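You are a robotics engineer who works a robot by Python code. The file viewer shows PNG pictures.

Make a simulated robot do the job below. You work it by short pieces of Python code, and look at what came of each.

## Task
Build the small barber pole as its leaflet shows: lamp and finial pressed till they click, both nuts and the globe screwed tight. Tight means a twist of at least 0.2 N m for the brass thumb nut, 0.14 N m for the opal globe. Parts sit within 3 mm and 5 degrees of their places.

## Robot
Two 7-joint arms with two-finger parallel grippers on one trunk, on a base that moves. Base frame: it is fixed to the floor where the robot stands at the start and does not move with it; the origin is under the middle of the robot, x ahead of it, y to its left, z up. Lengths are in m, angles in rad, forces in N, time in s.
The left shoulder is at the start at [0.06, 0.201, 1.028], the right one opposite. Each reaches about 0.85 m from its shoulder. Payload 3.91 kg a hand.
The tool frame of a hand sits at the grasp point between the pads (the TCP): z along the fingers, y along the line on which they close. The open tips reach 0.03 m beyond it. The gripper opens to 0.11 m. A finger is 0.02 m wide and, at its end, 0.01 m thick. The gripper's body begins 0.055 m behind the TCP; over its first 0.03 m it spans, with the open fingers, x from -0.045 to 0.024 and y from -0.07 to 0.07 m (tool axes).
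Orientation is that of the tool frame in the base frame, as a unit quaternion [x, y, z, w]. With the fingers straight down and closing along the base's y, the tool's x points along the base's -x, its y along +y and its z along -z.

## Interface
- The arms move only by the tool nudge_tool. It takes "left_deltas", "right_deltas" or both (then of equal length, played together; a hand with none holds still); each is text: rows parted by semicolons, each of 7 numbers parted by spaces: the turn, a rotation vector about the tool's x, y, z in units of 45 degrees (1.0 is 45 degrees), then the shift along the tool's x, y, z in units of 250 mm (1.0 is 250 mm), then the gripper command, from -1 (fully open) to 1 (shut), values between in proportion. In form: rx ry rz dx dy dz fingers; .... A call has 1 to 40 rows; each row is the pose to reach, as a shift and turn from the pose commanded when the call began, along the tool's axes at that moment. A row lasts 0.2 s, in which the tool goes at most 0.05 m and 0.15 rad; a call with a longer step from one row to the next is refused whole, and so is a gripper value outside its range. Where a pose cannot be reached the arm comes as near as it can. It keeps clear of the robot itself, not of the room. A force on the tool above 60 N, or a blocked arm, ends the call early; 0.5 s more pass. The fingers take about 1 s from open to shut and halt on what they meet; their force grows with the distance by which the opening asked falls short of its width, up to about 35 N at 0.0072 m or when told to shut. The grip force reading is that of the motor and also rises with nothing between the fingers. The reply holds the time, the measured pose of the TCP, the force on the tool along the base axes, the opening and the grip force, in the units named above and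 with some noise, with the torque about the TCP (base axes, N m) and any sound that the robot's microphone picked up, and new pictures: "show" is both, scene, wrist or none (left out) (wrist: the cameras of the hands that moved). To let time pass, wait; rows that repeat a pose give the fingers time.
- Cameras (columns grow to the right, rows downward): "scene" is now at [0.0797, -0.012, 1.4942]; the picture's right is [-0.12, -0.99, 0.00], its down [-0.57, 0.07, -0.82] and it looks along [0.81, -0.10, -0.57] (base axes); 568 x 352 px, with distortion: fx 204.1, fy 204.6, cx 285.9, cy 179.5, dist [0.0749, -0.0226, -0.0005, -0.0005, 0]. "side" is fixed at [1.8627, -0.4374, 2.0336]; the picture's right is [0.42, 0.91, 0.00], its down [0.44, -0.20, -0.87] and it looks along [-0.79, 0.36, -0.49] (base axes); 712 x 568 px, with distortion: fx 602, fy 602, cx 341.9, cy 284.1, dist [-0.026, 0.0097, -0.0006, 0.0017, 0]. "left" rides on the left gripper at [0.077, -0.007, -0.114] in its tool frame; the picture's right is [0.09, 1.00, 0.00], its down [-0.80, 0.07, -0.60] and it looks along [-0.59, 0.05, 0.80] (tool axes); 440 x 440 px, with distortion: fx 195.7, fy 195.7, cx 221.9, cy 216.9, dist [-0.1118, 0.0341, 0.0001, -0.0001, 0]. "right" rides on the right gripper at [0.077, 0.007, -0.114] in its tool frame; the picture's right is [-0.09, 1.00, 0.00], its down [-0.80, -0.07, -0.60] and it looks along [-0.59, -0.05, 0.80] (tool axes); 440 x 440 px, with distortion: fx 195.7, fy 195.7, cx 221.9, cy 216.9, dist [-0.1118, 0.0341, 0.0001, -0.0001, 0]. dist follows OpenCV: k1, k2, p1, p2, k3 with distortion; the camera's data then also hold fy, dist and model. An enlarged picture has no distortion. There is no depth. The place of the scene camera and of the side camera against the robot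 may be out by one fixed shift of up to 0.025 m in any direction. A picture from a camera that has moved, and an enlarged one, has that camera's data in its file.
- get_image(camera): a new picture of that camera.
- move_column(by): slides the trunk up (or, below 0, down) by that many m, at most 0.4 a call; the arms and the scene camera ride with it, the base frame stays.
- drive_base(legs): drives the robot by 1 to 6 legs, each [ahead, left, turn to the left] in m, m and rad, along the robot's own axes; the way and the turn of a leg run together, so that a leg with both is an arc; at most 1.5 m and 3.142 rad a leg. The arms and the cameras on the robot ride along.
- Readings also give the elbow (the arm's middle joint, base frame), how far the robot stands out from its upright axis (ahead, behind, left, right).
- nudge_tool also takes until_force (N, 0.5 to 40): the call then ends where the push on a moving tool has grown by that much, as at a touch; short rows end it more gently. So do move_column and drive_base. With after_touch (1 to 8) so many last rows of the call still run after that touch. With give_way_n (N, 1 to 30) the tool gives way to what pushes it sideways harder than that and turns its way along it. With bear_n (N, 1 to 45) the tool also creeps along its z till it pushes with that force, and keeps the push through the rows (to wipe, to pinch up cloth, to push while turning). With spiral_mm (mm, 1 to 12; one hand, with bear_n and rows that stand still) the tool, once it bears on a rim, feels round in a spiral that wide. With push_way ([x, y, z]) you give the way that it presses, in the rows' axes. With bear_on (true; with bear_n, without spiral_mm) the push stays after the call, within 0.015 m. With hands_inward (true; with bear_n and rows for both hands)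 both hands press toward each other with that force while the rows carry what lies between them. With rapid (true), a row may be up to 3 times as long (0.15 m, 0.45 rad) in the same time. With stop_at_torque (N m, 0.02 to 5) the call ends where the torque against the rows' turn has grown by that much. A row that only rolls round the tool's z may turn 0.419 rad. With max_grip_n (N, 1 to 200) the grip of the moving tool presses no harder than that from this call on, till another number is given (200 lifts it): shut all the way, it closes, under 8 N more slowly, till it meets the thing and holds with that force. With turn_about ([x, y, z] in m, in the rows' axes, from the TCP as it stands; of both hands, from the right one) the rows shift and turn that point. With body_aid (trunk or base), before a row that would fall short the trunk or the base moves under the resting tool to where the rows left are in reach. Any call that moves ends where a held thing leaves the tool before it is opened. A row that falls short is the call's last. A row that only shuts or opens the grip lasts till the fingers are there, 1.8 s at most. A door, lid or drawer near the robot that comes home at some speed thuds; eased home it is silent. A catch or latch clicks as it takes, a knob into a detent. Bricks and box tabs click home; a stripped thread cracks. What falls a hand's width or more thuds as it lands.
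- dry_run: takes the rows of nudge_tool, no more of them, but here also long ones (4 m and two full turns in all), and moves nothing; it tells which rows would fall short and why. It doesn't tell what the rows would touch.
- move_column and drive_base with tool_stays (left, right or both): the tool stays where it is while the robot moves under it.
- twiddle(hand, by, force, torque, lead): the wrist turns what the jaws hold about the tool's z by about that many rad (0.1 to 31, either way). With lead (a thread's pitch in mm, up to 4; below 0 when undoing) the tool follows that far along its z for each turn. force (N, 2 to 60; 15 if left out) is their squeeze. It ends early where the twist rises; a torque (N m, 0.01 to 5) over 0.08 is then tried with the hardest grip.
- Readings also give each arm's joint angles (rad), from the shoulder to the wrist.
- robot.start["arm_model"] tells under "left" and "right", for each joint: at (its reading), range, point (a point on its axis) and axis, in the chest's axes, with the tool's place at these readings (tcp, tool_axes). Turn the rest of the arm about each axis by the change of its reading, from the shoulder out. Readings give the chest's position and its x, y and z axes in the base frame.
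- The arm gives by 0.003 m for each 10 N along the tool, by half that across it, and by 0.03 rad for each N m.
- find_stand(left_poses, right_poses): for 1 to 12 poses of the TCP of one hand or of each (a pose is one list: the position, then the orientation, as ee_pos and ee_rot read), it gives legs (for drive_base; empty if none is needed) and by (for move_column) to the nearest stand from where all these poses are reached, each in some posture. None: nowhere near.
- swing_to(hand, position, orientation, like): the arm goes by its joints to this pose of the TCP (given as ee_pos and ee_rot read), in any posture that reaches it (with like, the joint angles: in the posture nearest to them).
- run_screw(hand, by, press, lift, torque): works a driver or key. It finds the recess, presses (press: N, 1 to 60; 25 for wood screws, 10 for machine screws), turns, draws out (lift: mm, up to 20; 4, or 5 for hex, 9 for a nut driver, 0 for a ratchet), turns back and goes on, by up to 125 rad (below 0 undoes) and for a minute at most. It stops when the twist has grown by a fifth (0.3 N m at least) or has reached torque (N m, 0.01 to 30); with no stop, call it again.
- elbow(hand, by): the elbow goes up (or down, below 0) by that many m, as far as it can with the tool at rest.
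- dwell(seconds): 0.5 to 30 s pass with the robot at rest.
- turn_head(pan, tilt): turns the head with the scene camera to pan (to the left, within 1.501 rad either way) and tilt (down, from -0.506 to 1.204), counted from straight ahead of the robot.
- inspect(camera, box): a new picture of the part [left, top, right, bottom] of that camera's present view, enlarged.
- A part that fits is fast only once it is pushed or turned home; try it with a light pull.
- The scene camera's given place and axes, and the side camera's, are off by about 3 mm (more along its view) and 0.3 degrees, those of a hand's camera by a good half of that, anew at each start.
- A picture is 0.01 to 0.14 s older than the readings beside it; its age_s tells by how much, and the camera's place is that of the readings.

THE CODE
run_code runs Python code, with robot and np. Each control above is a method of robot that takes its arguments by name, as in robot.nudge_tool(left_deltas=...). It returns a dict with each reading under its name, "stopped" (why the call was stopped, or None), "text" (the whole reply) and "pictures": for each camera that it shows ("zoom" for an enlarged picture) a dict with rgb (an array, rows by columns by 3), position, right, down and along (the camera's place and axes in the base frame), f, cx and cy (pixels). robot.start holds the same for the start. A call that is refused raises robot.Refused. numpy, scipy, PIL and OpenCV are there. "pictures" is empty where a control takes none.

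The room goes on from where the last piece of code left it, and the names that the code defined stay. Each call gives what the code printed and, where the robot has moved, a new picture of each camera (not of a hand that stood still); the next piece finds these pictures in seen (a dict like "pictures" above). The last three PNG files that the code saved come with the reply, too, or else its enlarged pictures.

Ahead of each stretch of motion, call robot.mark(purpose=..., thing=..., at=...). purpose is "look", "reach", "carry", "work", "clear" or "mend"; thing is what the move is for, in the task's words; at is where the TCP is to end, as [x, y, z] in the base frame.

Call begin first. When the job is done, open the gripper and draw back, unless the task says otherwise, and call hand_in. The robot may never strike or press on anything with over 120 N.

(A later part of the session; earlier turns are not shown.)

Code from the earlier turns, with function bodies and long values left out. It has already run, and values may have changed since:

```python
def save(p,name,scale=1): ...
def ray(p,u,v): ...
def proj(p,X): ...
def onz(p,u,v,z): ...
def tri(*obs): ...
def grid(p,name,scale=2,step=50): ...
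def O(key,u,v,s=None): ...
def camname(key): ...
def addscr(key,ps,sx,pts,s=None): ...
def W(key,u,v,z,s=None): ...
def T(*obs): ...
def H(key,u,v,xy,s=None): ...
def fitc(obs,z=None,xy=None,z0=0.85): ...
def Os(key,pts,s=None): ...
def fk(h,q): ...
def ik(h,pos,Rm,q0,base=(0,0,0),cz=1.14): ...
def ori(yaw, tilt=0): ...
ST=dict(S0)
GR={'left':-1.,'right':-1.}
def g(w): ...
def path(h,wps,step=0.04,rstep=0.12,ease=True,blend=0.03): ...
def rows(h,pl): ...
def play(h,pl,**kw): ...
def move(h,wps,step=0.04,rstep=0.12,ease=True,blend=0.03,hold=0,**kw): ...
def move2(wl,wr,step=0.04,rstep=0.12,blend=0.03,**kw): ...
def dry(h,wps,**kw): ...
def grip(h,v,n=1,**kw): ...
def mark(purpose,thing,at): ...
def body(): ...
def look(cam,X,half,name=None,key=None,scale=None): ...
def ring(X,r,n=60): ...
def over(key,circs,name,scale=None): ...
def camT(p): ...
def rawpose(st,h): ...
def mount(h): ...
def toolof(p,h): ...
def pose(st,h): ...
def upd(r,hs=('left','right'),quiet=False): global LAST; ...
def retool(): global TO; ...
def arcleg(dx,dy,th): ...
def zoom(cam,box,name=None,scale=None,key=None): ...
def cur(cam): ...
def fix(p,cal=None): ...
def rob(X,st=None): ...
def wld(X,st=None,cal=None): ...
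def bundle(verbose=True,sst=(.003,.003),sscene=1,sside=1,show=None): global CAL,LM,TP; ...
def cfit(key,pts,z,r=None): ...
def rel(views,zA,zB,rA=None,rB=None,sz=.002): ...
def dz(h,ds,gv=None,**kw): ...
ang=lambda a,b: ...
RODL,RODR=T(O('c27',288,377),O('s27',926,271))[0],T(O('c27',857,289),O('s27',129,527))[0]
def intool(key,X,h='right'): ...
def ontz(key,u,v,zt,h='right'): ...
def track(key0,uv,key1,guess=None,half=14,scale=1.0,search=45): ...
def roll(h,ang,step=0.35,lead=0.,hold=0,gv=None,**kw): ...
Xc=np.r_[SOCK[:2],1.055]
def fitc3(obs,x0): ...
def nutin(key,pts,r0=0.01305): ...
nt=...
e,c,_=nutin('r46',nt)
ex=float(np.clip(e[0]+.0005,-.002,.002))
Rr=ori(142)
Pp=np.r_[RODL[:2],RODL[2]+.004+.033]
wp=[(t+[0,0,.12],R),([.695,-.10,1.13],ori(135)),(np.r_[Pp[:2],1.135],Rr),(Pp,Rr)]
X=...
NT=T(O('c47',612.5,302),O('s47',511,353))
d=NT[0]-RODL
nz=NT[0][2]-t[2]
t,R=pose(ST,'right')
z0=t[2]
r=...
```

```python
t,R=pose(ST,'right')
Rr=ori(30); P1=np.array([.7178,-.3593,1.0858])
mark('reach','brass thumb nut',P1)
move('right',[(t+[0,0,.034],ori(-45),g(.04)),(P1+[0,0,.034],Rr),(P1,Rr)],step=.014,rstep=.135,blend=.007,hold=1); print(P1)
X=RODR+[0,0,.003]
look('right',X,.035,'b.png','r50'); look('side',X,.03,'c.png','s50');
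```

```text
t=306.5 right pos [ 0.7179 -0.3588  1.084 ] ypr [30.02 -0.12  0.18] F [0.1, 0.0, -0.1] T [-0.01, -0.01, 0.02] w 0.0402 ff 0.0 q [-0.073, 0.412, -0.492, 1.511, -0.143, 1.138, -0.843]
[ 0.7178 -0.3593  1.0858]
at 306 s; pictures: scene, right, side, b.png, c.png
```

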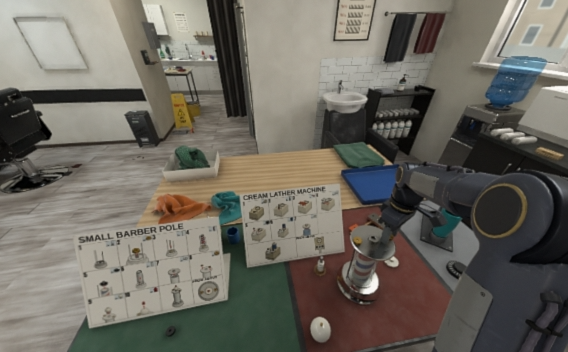

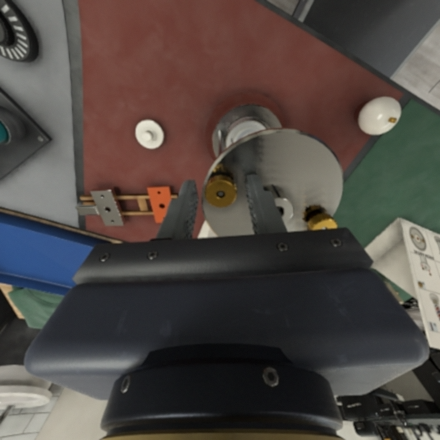

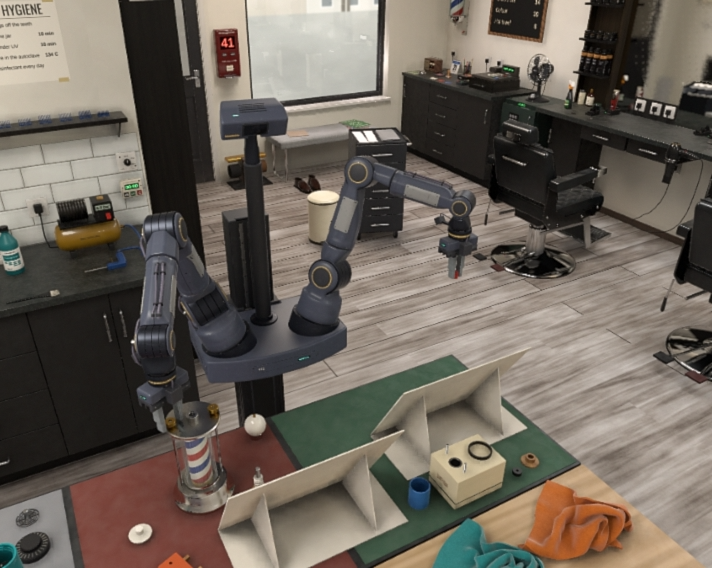

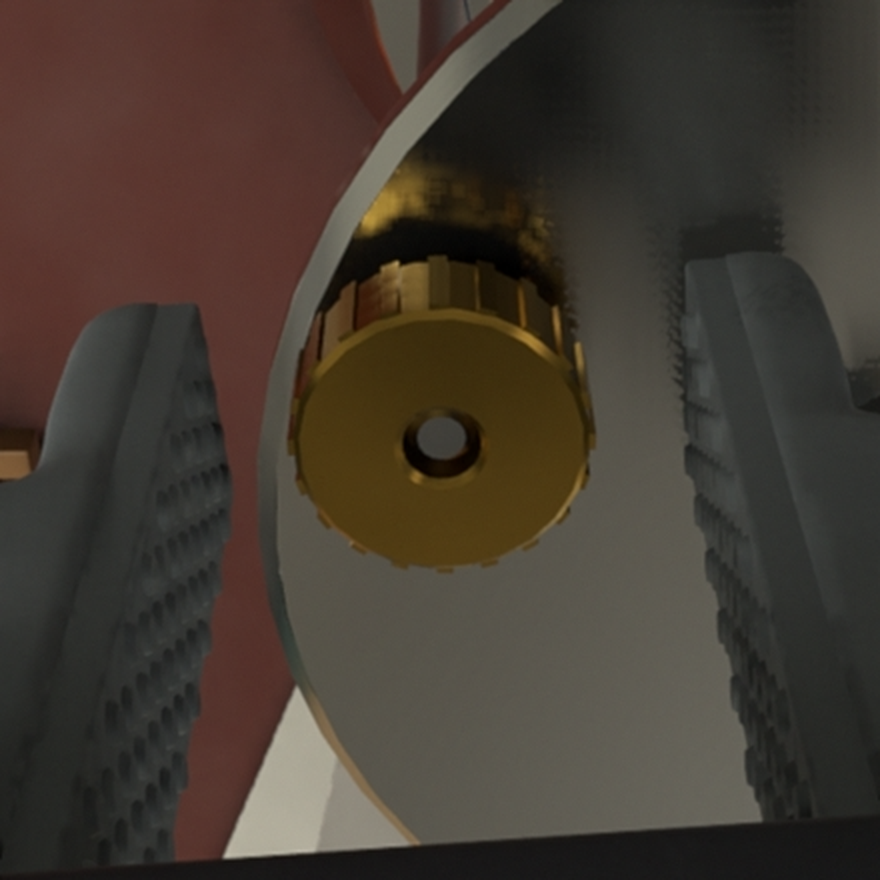

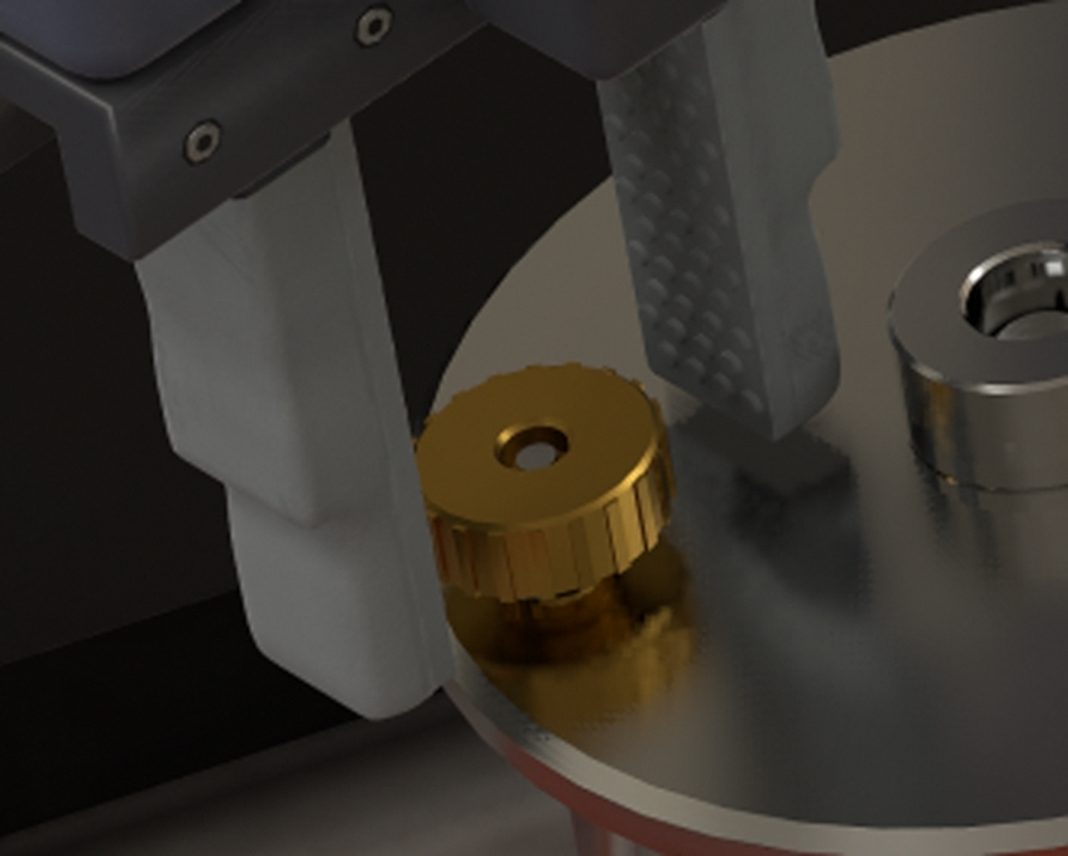

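```python
print(ontz('r50',442,446,.0185))
t,R=pose(ST,'right')
mark('work','brass thumb nut',t)
grip('right',1,max_grip_n=200)
roll('right',1.9,step=.05,lead=.001,hold=2,stop_at_torque=.2)
look('side',Xc,.06,'c.png','s51');
```

```text
[-0.0005 -0.0006  0.0185]
t=307.4 right pos [ 0.718  -0.3601  1.0843] ypr [30.42 -0.09  0.13] F [1.6, -1.1, -0.8] T [-0.08, -0.02, -0.04] w 0.0239 ff 35.5 q [-0.072, 0.414, -0.49, 1.511, -0.145, 1.134, -0.85]
  stopped: None {'left_mean force': [0.09, 0.03, -0.41], 'right_mean force': [0.5, -0.83, -0.02]}
t=310.3 right pos [ 0.7178 -0.3596  1.0848] ypr [ 8.54 -0.19 -0.35] F [-0.1, -1.0, -0.3] T [-0.02, -0.01, -0.09] w 0.0221 ff 35.0 q [-0.124, 0.421, -0.564, 1.518, -0.117, 1.126, -0.49]
  stopped: stopped in row 9 (right hand): the torque grew by the amount asked; the commanded pose is now the measured one {'stopped in row 9 (right hand)': 'the torque grew by the amount asked; the commanded pose is now the measured one'}
at 310 s; pictures: scene, right, side, c.png
```

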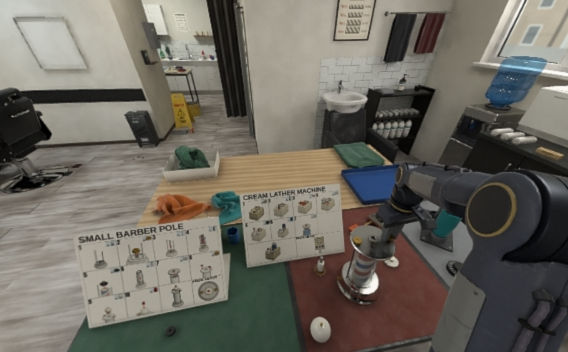

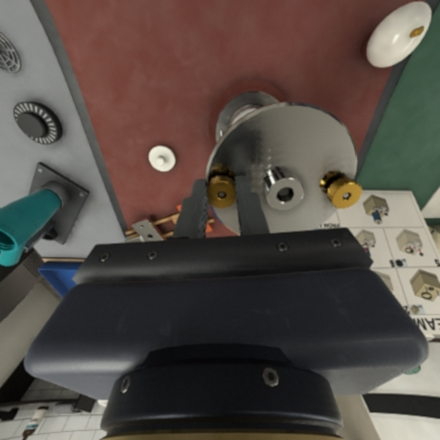

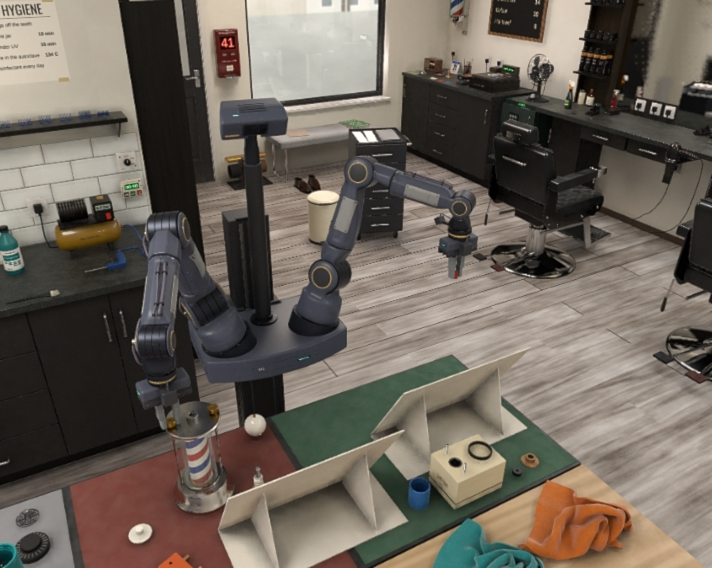

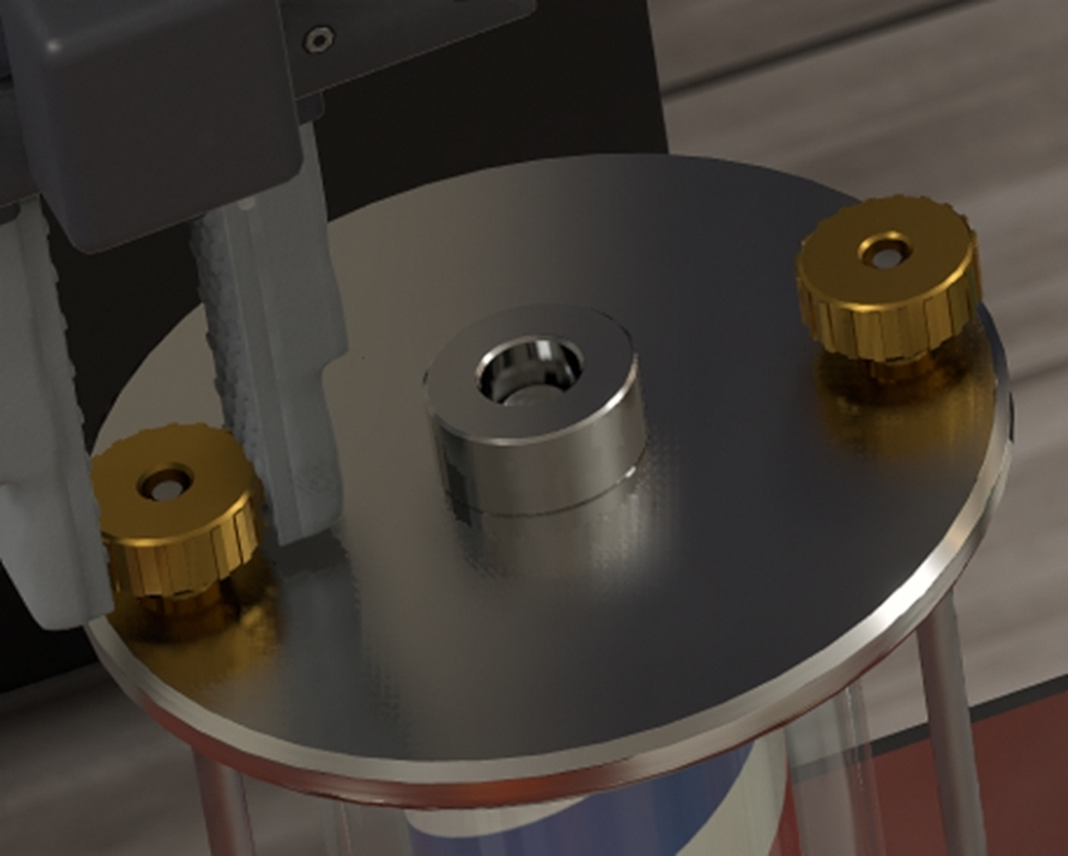

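```python
look('right',X,.035,'a.png','r51')
for i in range(4):
    roll('right',.05,step=.025,hold=2)
    if ST['right_ft_torque'][2]>=.25: break
look('right',X,.035,'b.png','r52'); look('side',Xc,.06,'c.png','s52');
```

```text
t=311.1 right pos [ 0.7168 -0.3591  1.0831] ypr [ 6.41 -0.11 -0.2 ] F [-0.4, -0.8, 0.3] T [0.0, 0.04, 0.13] w 0.0221 ff 35.2 q [-0.129, 0.422, -0.571, 1.518, -0.113, 1.126, -0.454]
  stopped: None {'left_mean force': [0.43, -0.03, 0.3], 'right_mean force': [-0.99, -1.35, 0.22]}
t=312.0 right pos [ 0.7164 -0.3591  1.0827] ypr [ 3.6  -0.02 -0.3 ] F [-0.7, -0.3, 0.7] T [0.0, 0.03, 0.14] w 0.0221 ff 34.7 q [-0.136, 0.424, -0.579, 1.517, -0.11, 1.127, -0.408]
  stopped: None {'left_mean force': [0.23, 0.08, 0.2], 'right_mean force': [-0.69, -0.82, -0.38]}
t=312.9 right pos [ 0.7161 -0.3598  1.084 ] ypr [ 0.55 -0.3  -0.18] F [-1.4, -0.2, -0.1] T [0.06, -0.07, 0.18] w 0.0221 ff 35.6 q [-0.145, 0.424, -0.59, 1.52, -0.105, 1.122, -0.36]
  stopped: None {'left_mean force': [-0.2, 0.19, -0.07], 'right_mean force': [0.09, -1.2, 0.09]}
t=313.8 right pos [ 0.7165 -0.3597  1.0844] ypr [-2.25 -0.25 -0.2 ] F [-0.8, -0.5, 0.6] T [-0.01, 0.03, 0.19] w 0.0221 ff 34.9 q [-0.15, 0.426, -0.599, 1.518, -0.099, 1.122, -0.314]
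  stopped: None {'left_mean force': [0.35, -0.23, -0.02], 'right_mean force': [-0.82, -1.24, -0.33]}
at 314 s; pictures: scene, right, side, a.png, b.png, c.png
```

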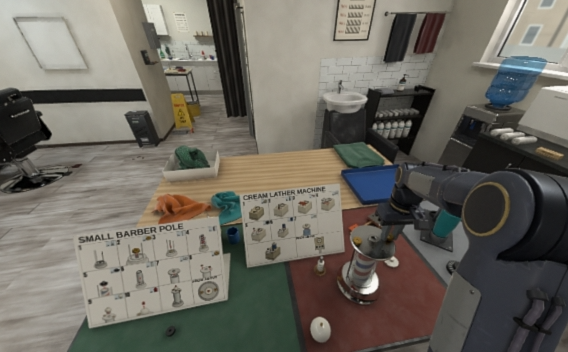

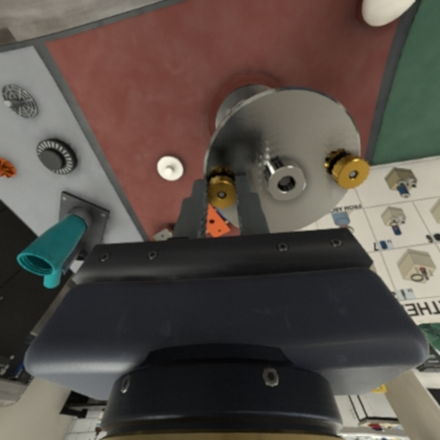

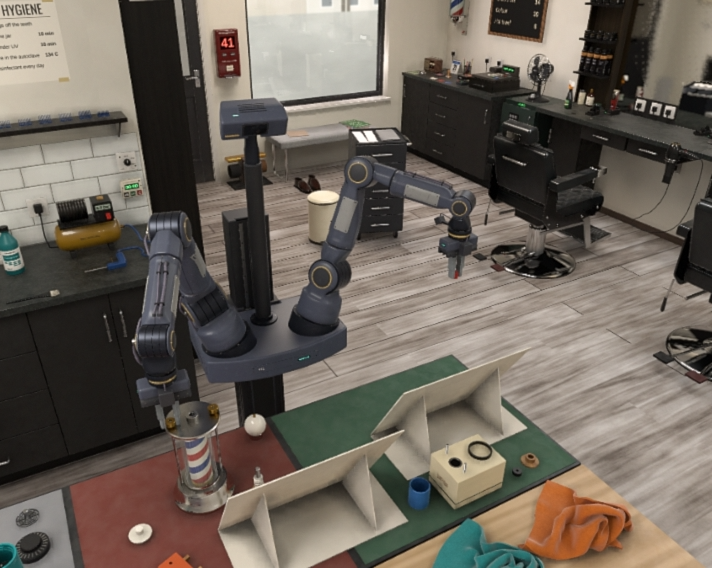

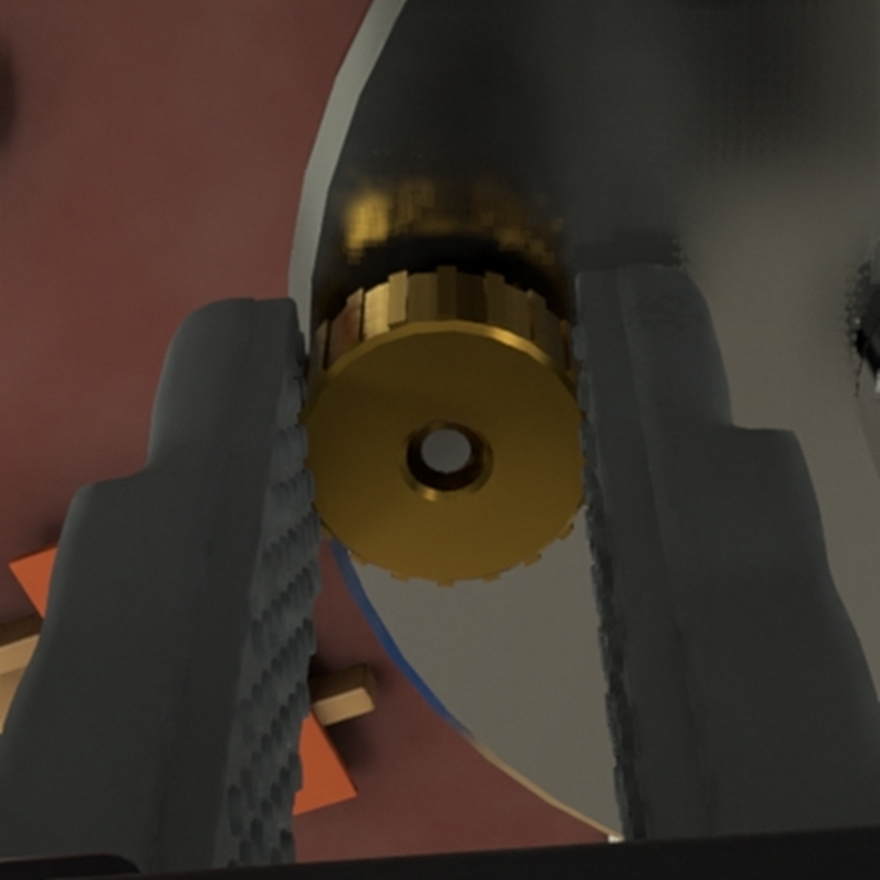

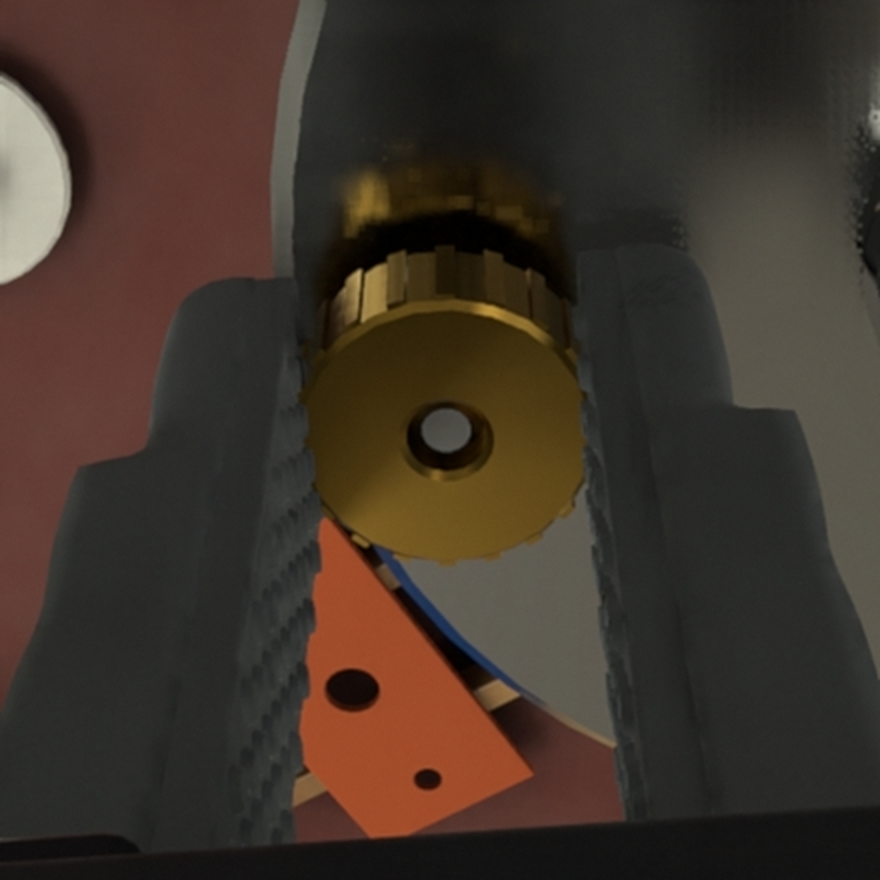

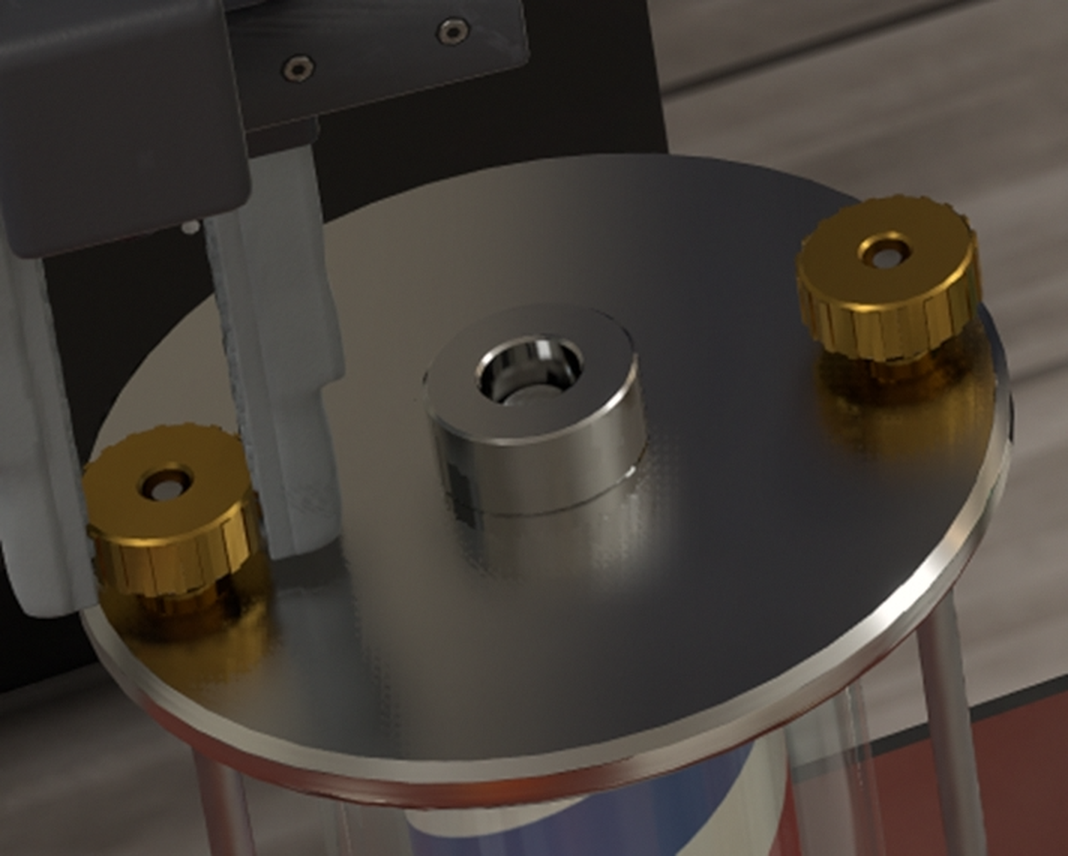

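```python
mark('work','brass thumb nut',pose(ST,'right')[0])
r=roll('right',.21,step=.035,hold=2)
print(r['text'])
```

```text
t=315.5 right pos [ 0.7169 -0.3596  1.0849] ypr [-14.07  -0.09  -0.27] F [-1.3, -1.0, -0.1] T [-0.01, -0.02, 0.24] w 0.0221 ff 34.9 q [-0.176, 0.436, -0.639, 1.517, -0.079, 1.126, -0.124]
  stopped: None {'left_mean force': [-0.41, 0.39, -0.43], 'right_mean force': [-0.72, -1.18, -0.09]}
t: 315.5
left_ee_pos: [0.5373, 0.5449, 1.1874]
left_ee_rot: [-0.04, 0.999, -0.003, 0.002]
left_force: [-0.1, 0.4, 0.7]
left_mean force: [-0.41, 0.39, -0.43]
left_ft_torque: [-0.05, 0.03, 0.01]
left_gripper_width: 0.0167
left_finger_force: 22.1
left_joint angles: [0.637, -0.023, -0.11, 1.529, -0.253, 1.396, -0.653]
left_elbow: [0.3068, 0.3415, 1.4462]
right_ee_pos: [0.7163, -0.3599, 1.0846]
right_ee_rot: [0.123, 0.992, -0.002, 0.001]
right_force: [-1.3, -1.0, -0.1]
right_mean force: [-0.72, -1.18, -0.09]
right_ft_torque: [-0.01, -0.02, 0.24]
right_gripper_width: 0.0221
right_finger_force: 34.9
right_joint angles: [-0.176, 0.436, -0.639, 1.517, -0.079, 1.126, -0.124]
right_elbow: [0.4521, -0.2573, 1.423]
right joints allow a turn about the tool's z of: [3.84, -3.142]
trunk travel left (down, up): [-0.571, 0.019]
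robot x, y, heading: [0.2551, 0.0254, 0.0]
stands out: [0.515, 0.287, 0.576, 0.446]
chest position: [0.2537, 0.0263, 1.1263]
chest axes: [[1.0, -0.0008, -0.0013], [0.0008, 1.0, 0.0], [0.0013, 0.0, 1.0]]
head pan, tilt: [-0.119, 0.609]
at 316 s; pictures: scene, right, side
```

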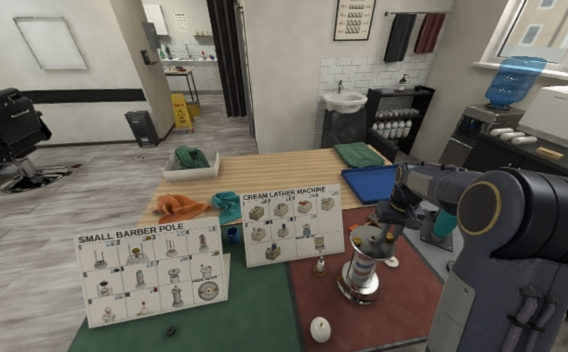

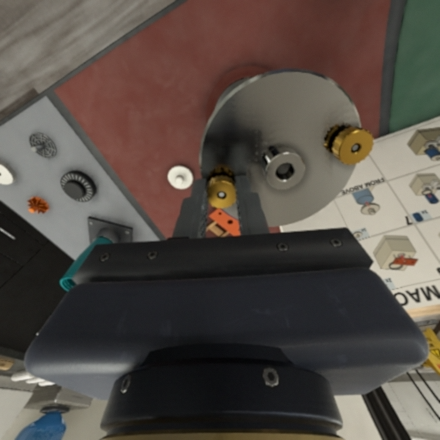

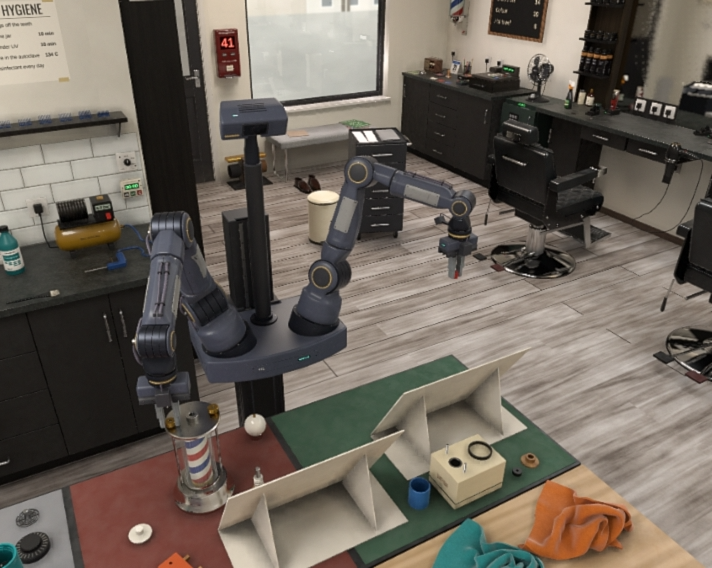

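```python
r=robot.get_image(camera='scene'); print([k for k in r.keys()])
ts=[]
if 'right_ft_torque' in r:
    for i in range(10): ts.append(robot.get_image(camera='scene')['right_ft_torque'][2])
else:
    for i in range(3): ts.append(robot.dwell(seconds=.5)['right_ft_torque'][2])
print(ts,np.mean(ts))
look('scene',LM['globe_c'],.06,'a.png','gs'); look('side',LM['globe_c'],.06,'b.png','gd'); look('scene',(0.714,-0.308,.93),.17,'c.png','ps')
print(LM)
```

```text
['stopped', 'text', 'taken', 'pictures']
[0.1, 0.14, 0.08] 0.10666666666666667
{'nutR': array([ 0.5862, -0.3018,  0.8187]), 'globe_c': array([ 0.5729, -0.1229,  0.8454]), 'globe_tip': array([ 0.5726, -0.1228,  0.8844]), 'plate_hub': array([ 0.6963, -0.0641,  0.8317]), 'plate_hL': array([ 0.6929, -0.0123,  0.8178]), 'plate_hR': array([ 0.6995, -0.1159,  0.8179]), 'nutL': array([0.6737, 0.1304, 0.8186]), 'wheel': array([0.7484, 0.096 , 0.8245]), 'glass_bot': array([0.5798, 0.1833, 0.8053]), 'glass_top': array([0.58  , 0.1833, 0.9906]), 'drum_top': array([0.568 , 0.2991, 0.9718]), 'redcorner': array([ 0.5162, -0.0793,  0.8031]), 'greencorner': array([ 0.5155, -0.0586,  0.8032]), 'cap_pin': array([ 0.6945, -0.4473,  0.8381]), 'socket': array([ 0.714 , -0.3076,  0.8782]), 'pinion': array([ 0.7461, -0.3056,  0.8617]), 'rodR': array([ 0.7171, -0.3595,  1.0646]), 'lamp_top': array([0.9821, 0.5249, 0.9578]), 'nutK': array([1.0045, 0.4624, 0.8196]), 'rib': array([0.87  , 0.522 , 0.8058]), 'rodL': array([ 0.7111, -0.2559,  1.0642])}
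at 317 s; pictures: scene, side, a.png, b.png, c.png
```

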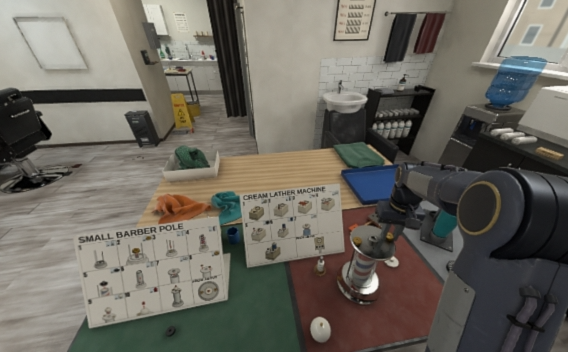

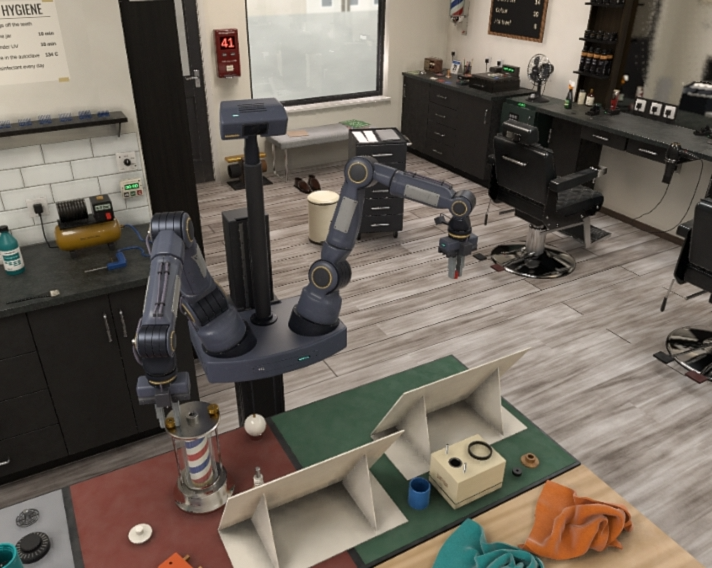

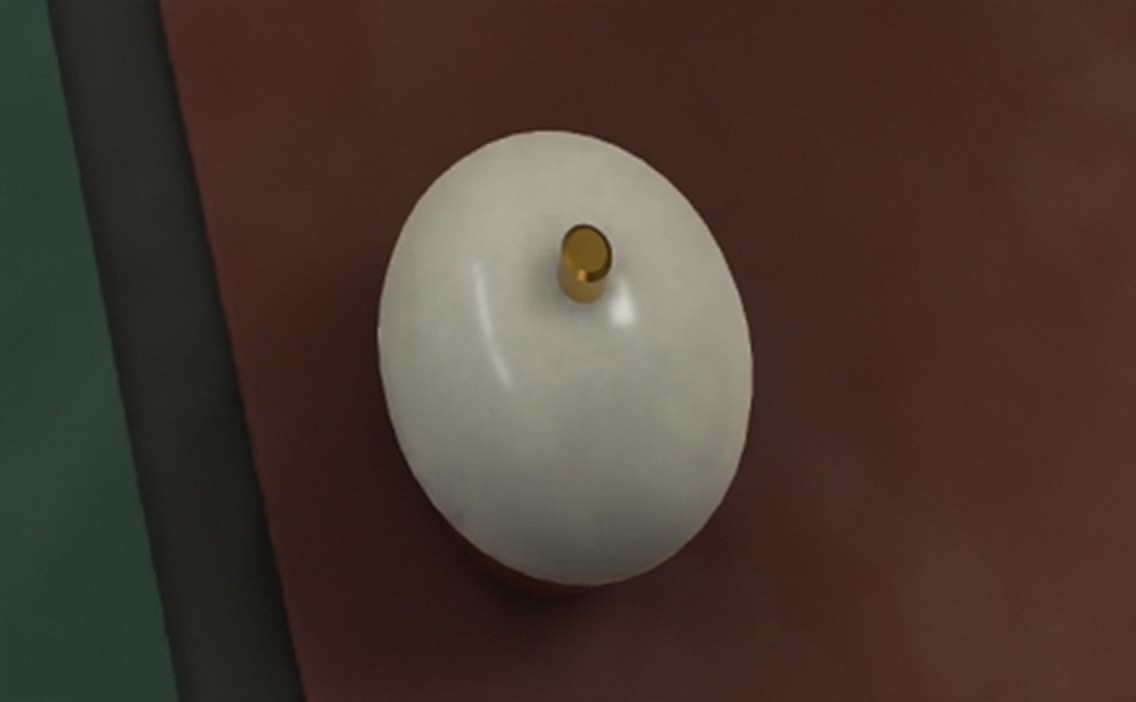

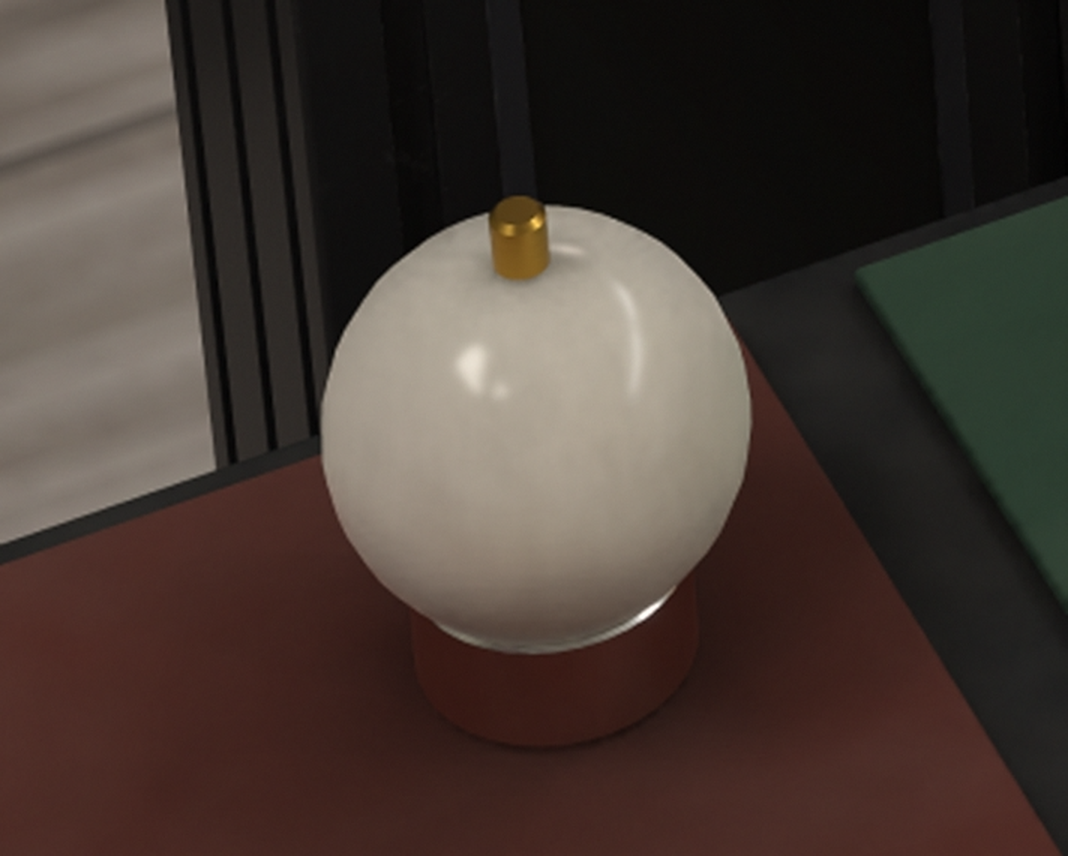

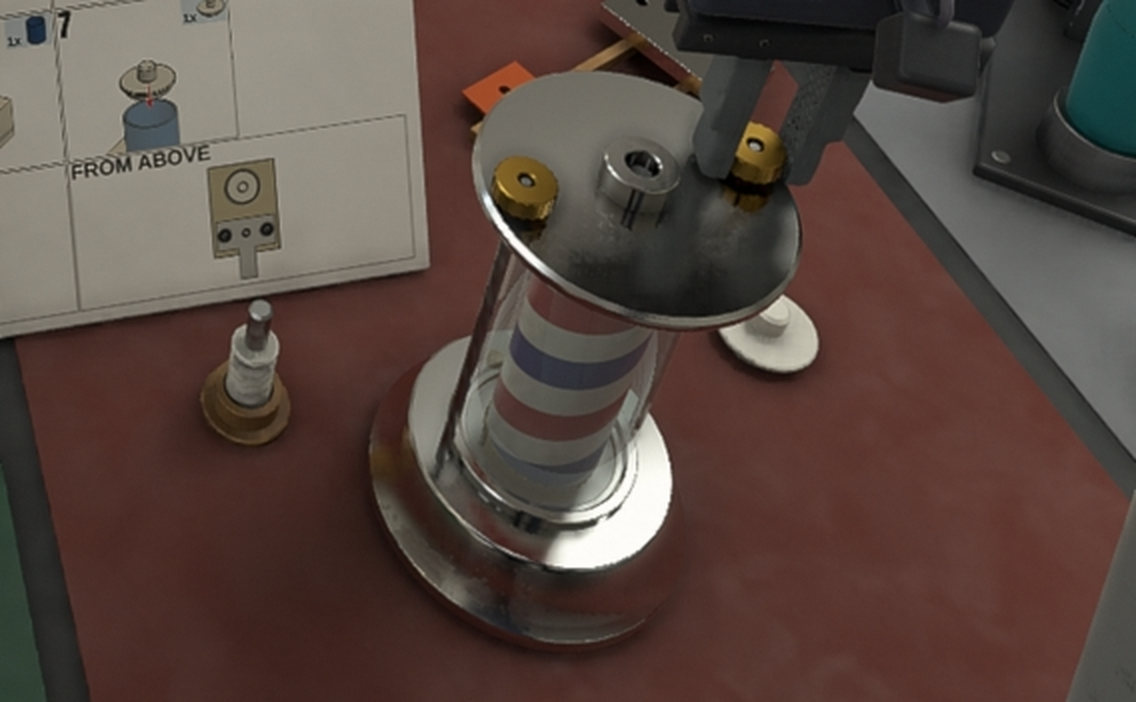

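```python
t,R=pose(ST,'right')
look('right',(0.7173,-0.3595,1.064),.03,'a.png','n0')
r=roll('right',.18,step=.03,stop_at_torque=.17)
print(r['stopped'],r.get('heard'))
look('right',(0.7173,-0.3595,1.064),.03,'b.png','n1')
look('scene',(0.714,-0.308,.93),.17,'c.png','ps2')
```

```text
t=317.9 right pos [ 0.7168 -0.3611  1.0846] ypr [-15.14  -0.31  -0.34] F [-1.0, -0.9, 0.1] T [-0.01, -0.02, -0.15] w 0.0221 ff 35.0 q [-0.18, 0.435, -0.642, 1.52, -0.077, 1.121, -0.105]
  stopped: stopped in row 2 (right hand): the torque grew by the amount asked; the commanded pose is now the measured one {'stopped in row 2 (right hand)': 'the torque grew by the amount asked; the commanded pose is now the measured one'}
stopped in row 2 (right hand): the torque grew by the amount asked; the commanded pose is now the measured one None
at 318 s; pictures: scene, side, a.png, b.png, c.png
```

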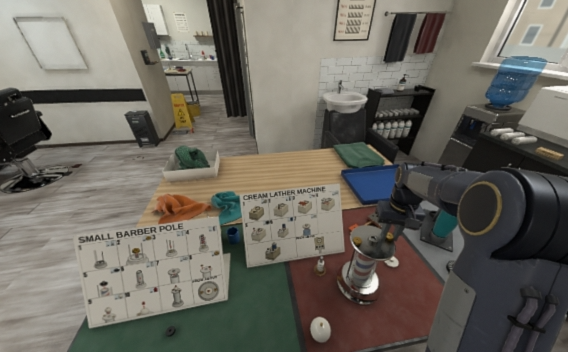

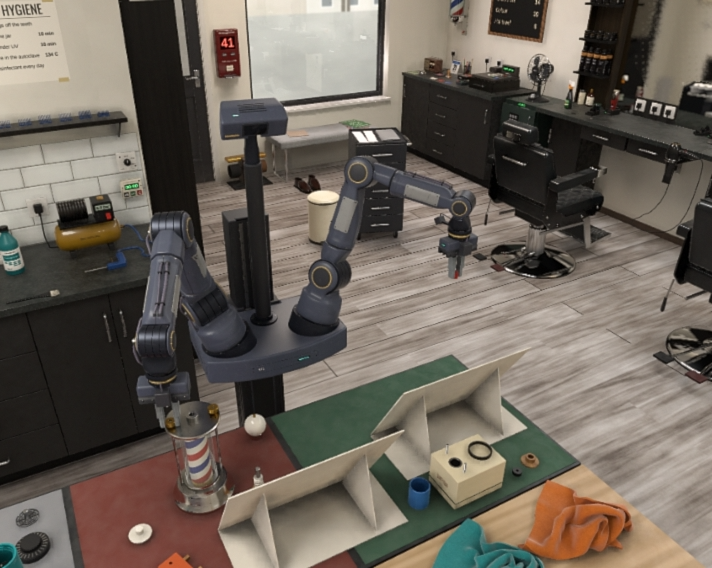

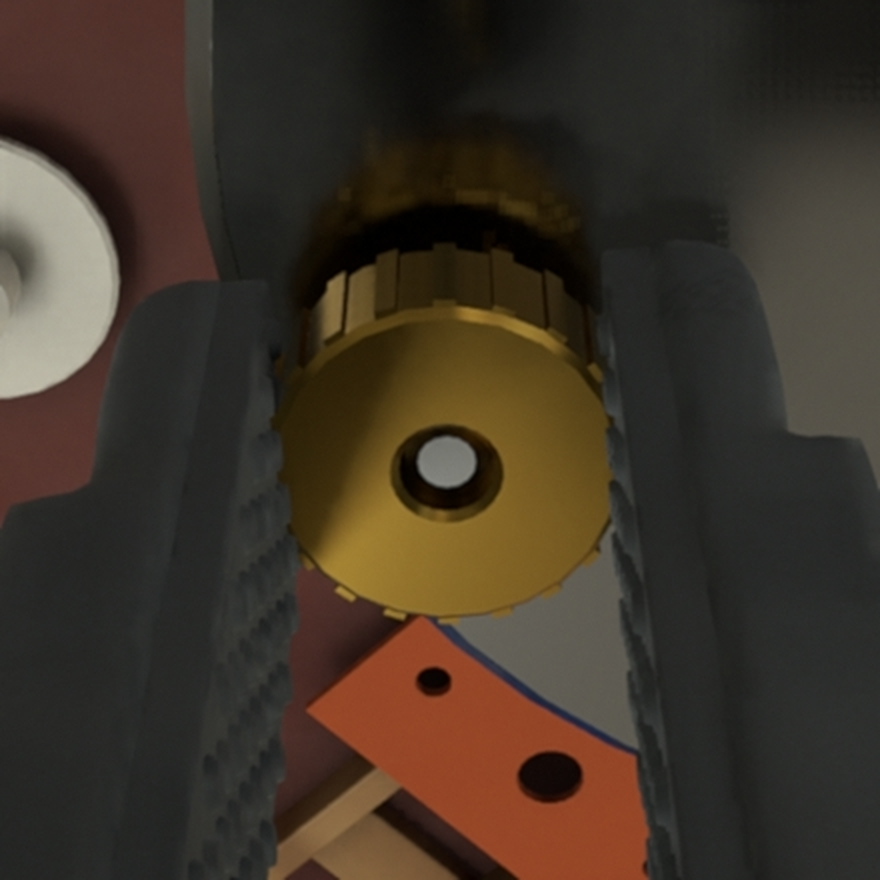

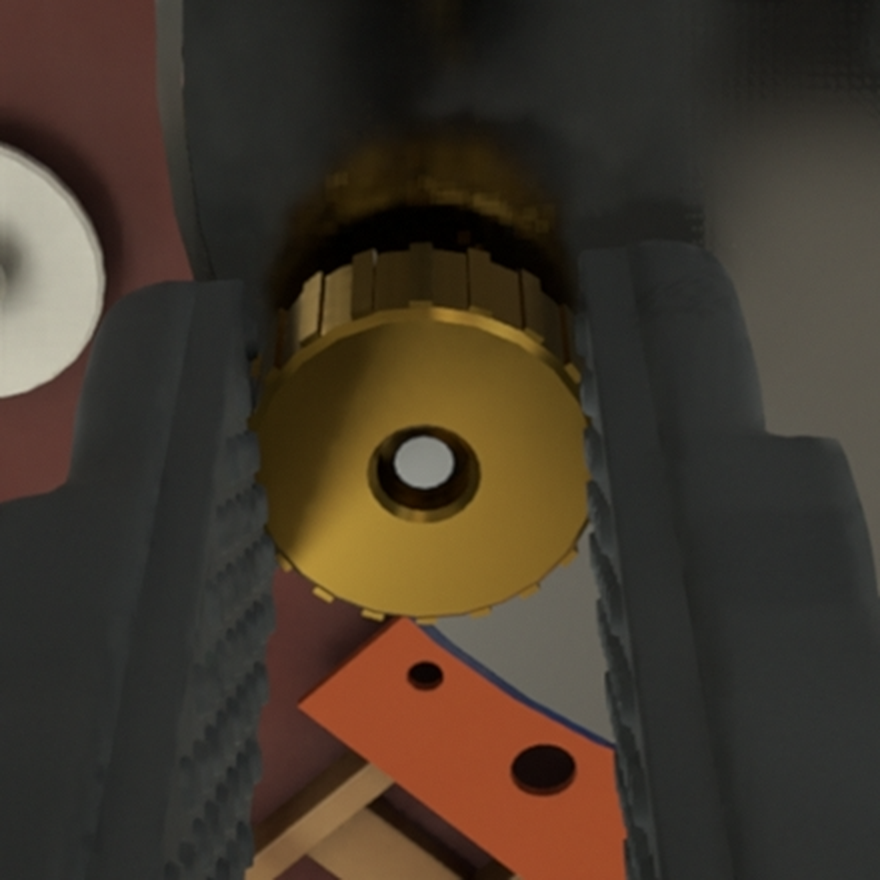

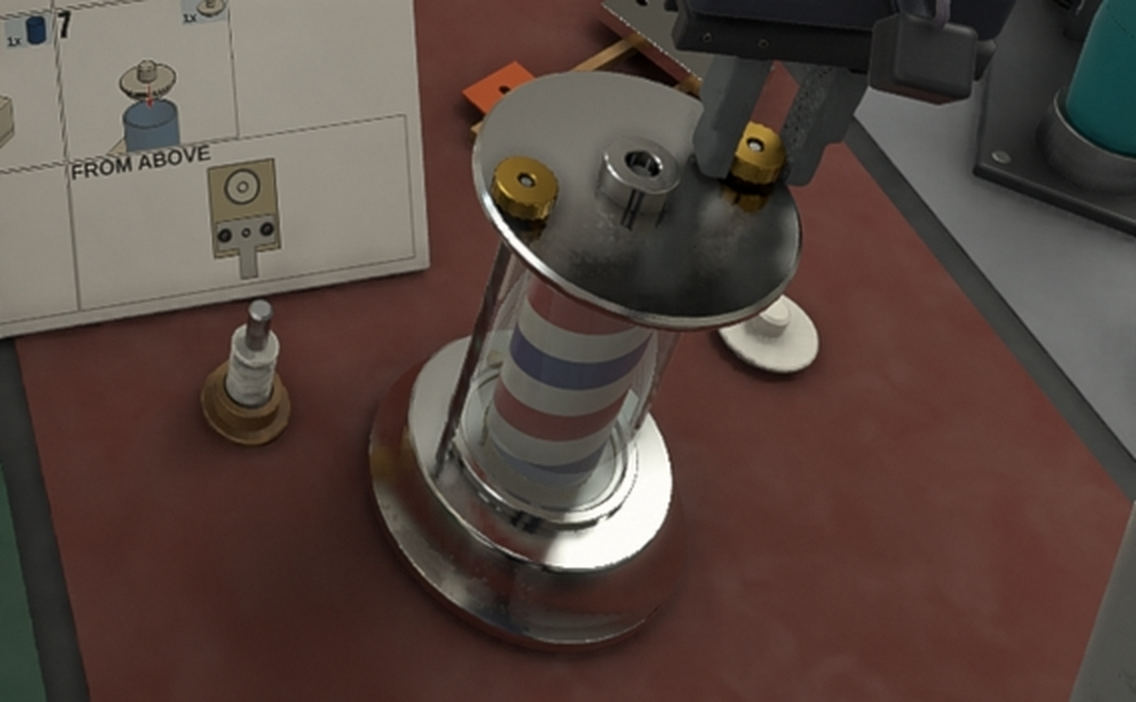

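```python
r=roll('right',.1,step=.035)
tw=ST['right_ft_torque'][2]
if tw>=.235:
    t,R=pose(ST,'right')
    tgt=np.array([0.7115,-0.2560,1.0855])
    mark('reach','brass thumb nut',tgt)
    grip('right',g(.04))
    move('right',[(t+[0,0,.03],ori(-18),g(.04)),(tgt+[0,0,.03],ori(40),g(.04)),(tgt+[0,0,.018],ori(45),g(.04))],step=.025,rstep=.14,blend=.012)
    look('right',(0.7112,-0.2558,1.064),.04,'a.png','n0'); look('scene',(0.7112,-0.2558,1.07),.05,'b.png','n1'); look('side',(0.7112,-0.2558,1.07),.05,'c.png','n2')
```

```text
t=318.7 right pos [ 0.7158 -0.3598  1.0846] ypr [-19.95  -0.25  -0.3 ] F [-1.4, -1.7, -0.4] T [0.06, -0.06, 0.33] w 0.0221 ff 34.7 q [-0.19, 0.44, -0.658, 1.518, -0.068, 1.121, -0.028]
t=319.4 right pos [ 0.7173 -0.3584  1.0849] ypr [-20.45  -0.27  -0.33] F [-0.1, -0.6, -0.2] T [-0.01, -0.01, -0.02] w 0.0402 ff 0.1 q [-0.192, 0.44, -0.66, 1.518, -0.068, 1.124, -0.019]
  stopped: None {'left_mean force': [0.03, -0.02, -0.09], 'right_mean force': [-0.28, -0.74, -0.51]}
t=322.1 right pos [ 0.7107 -0.2573  1.1017] ypr [44.98 -0.27 -0.24] F [-0.5, 0.0, -1.4] T [0.0, -0.04, -0.01] w 0.0402 ff 0.0 q [-0.267, 0.351, -0.394, 1.642, -0.237, 1.141, -0.794]
at 322 s; pictures: scene, right, side, a.png, b.png, c.png
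```

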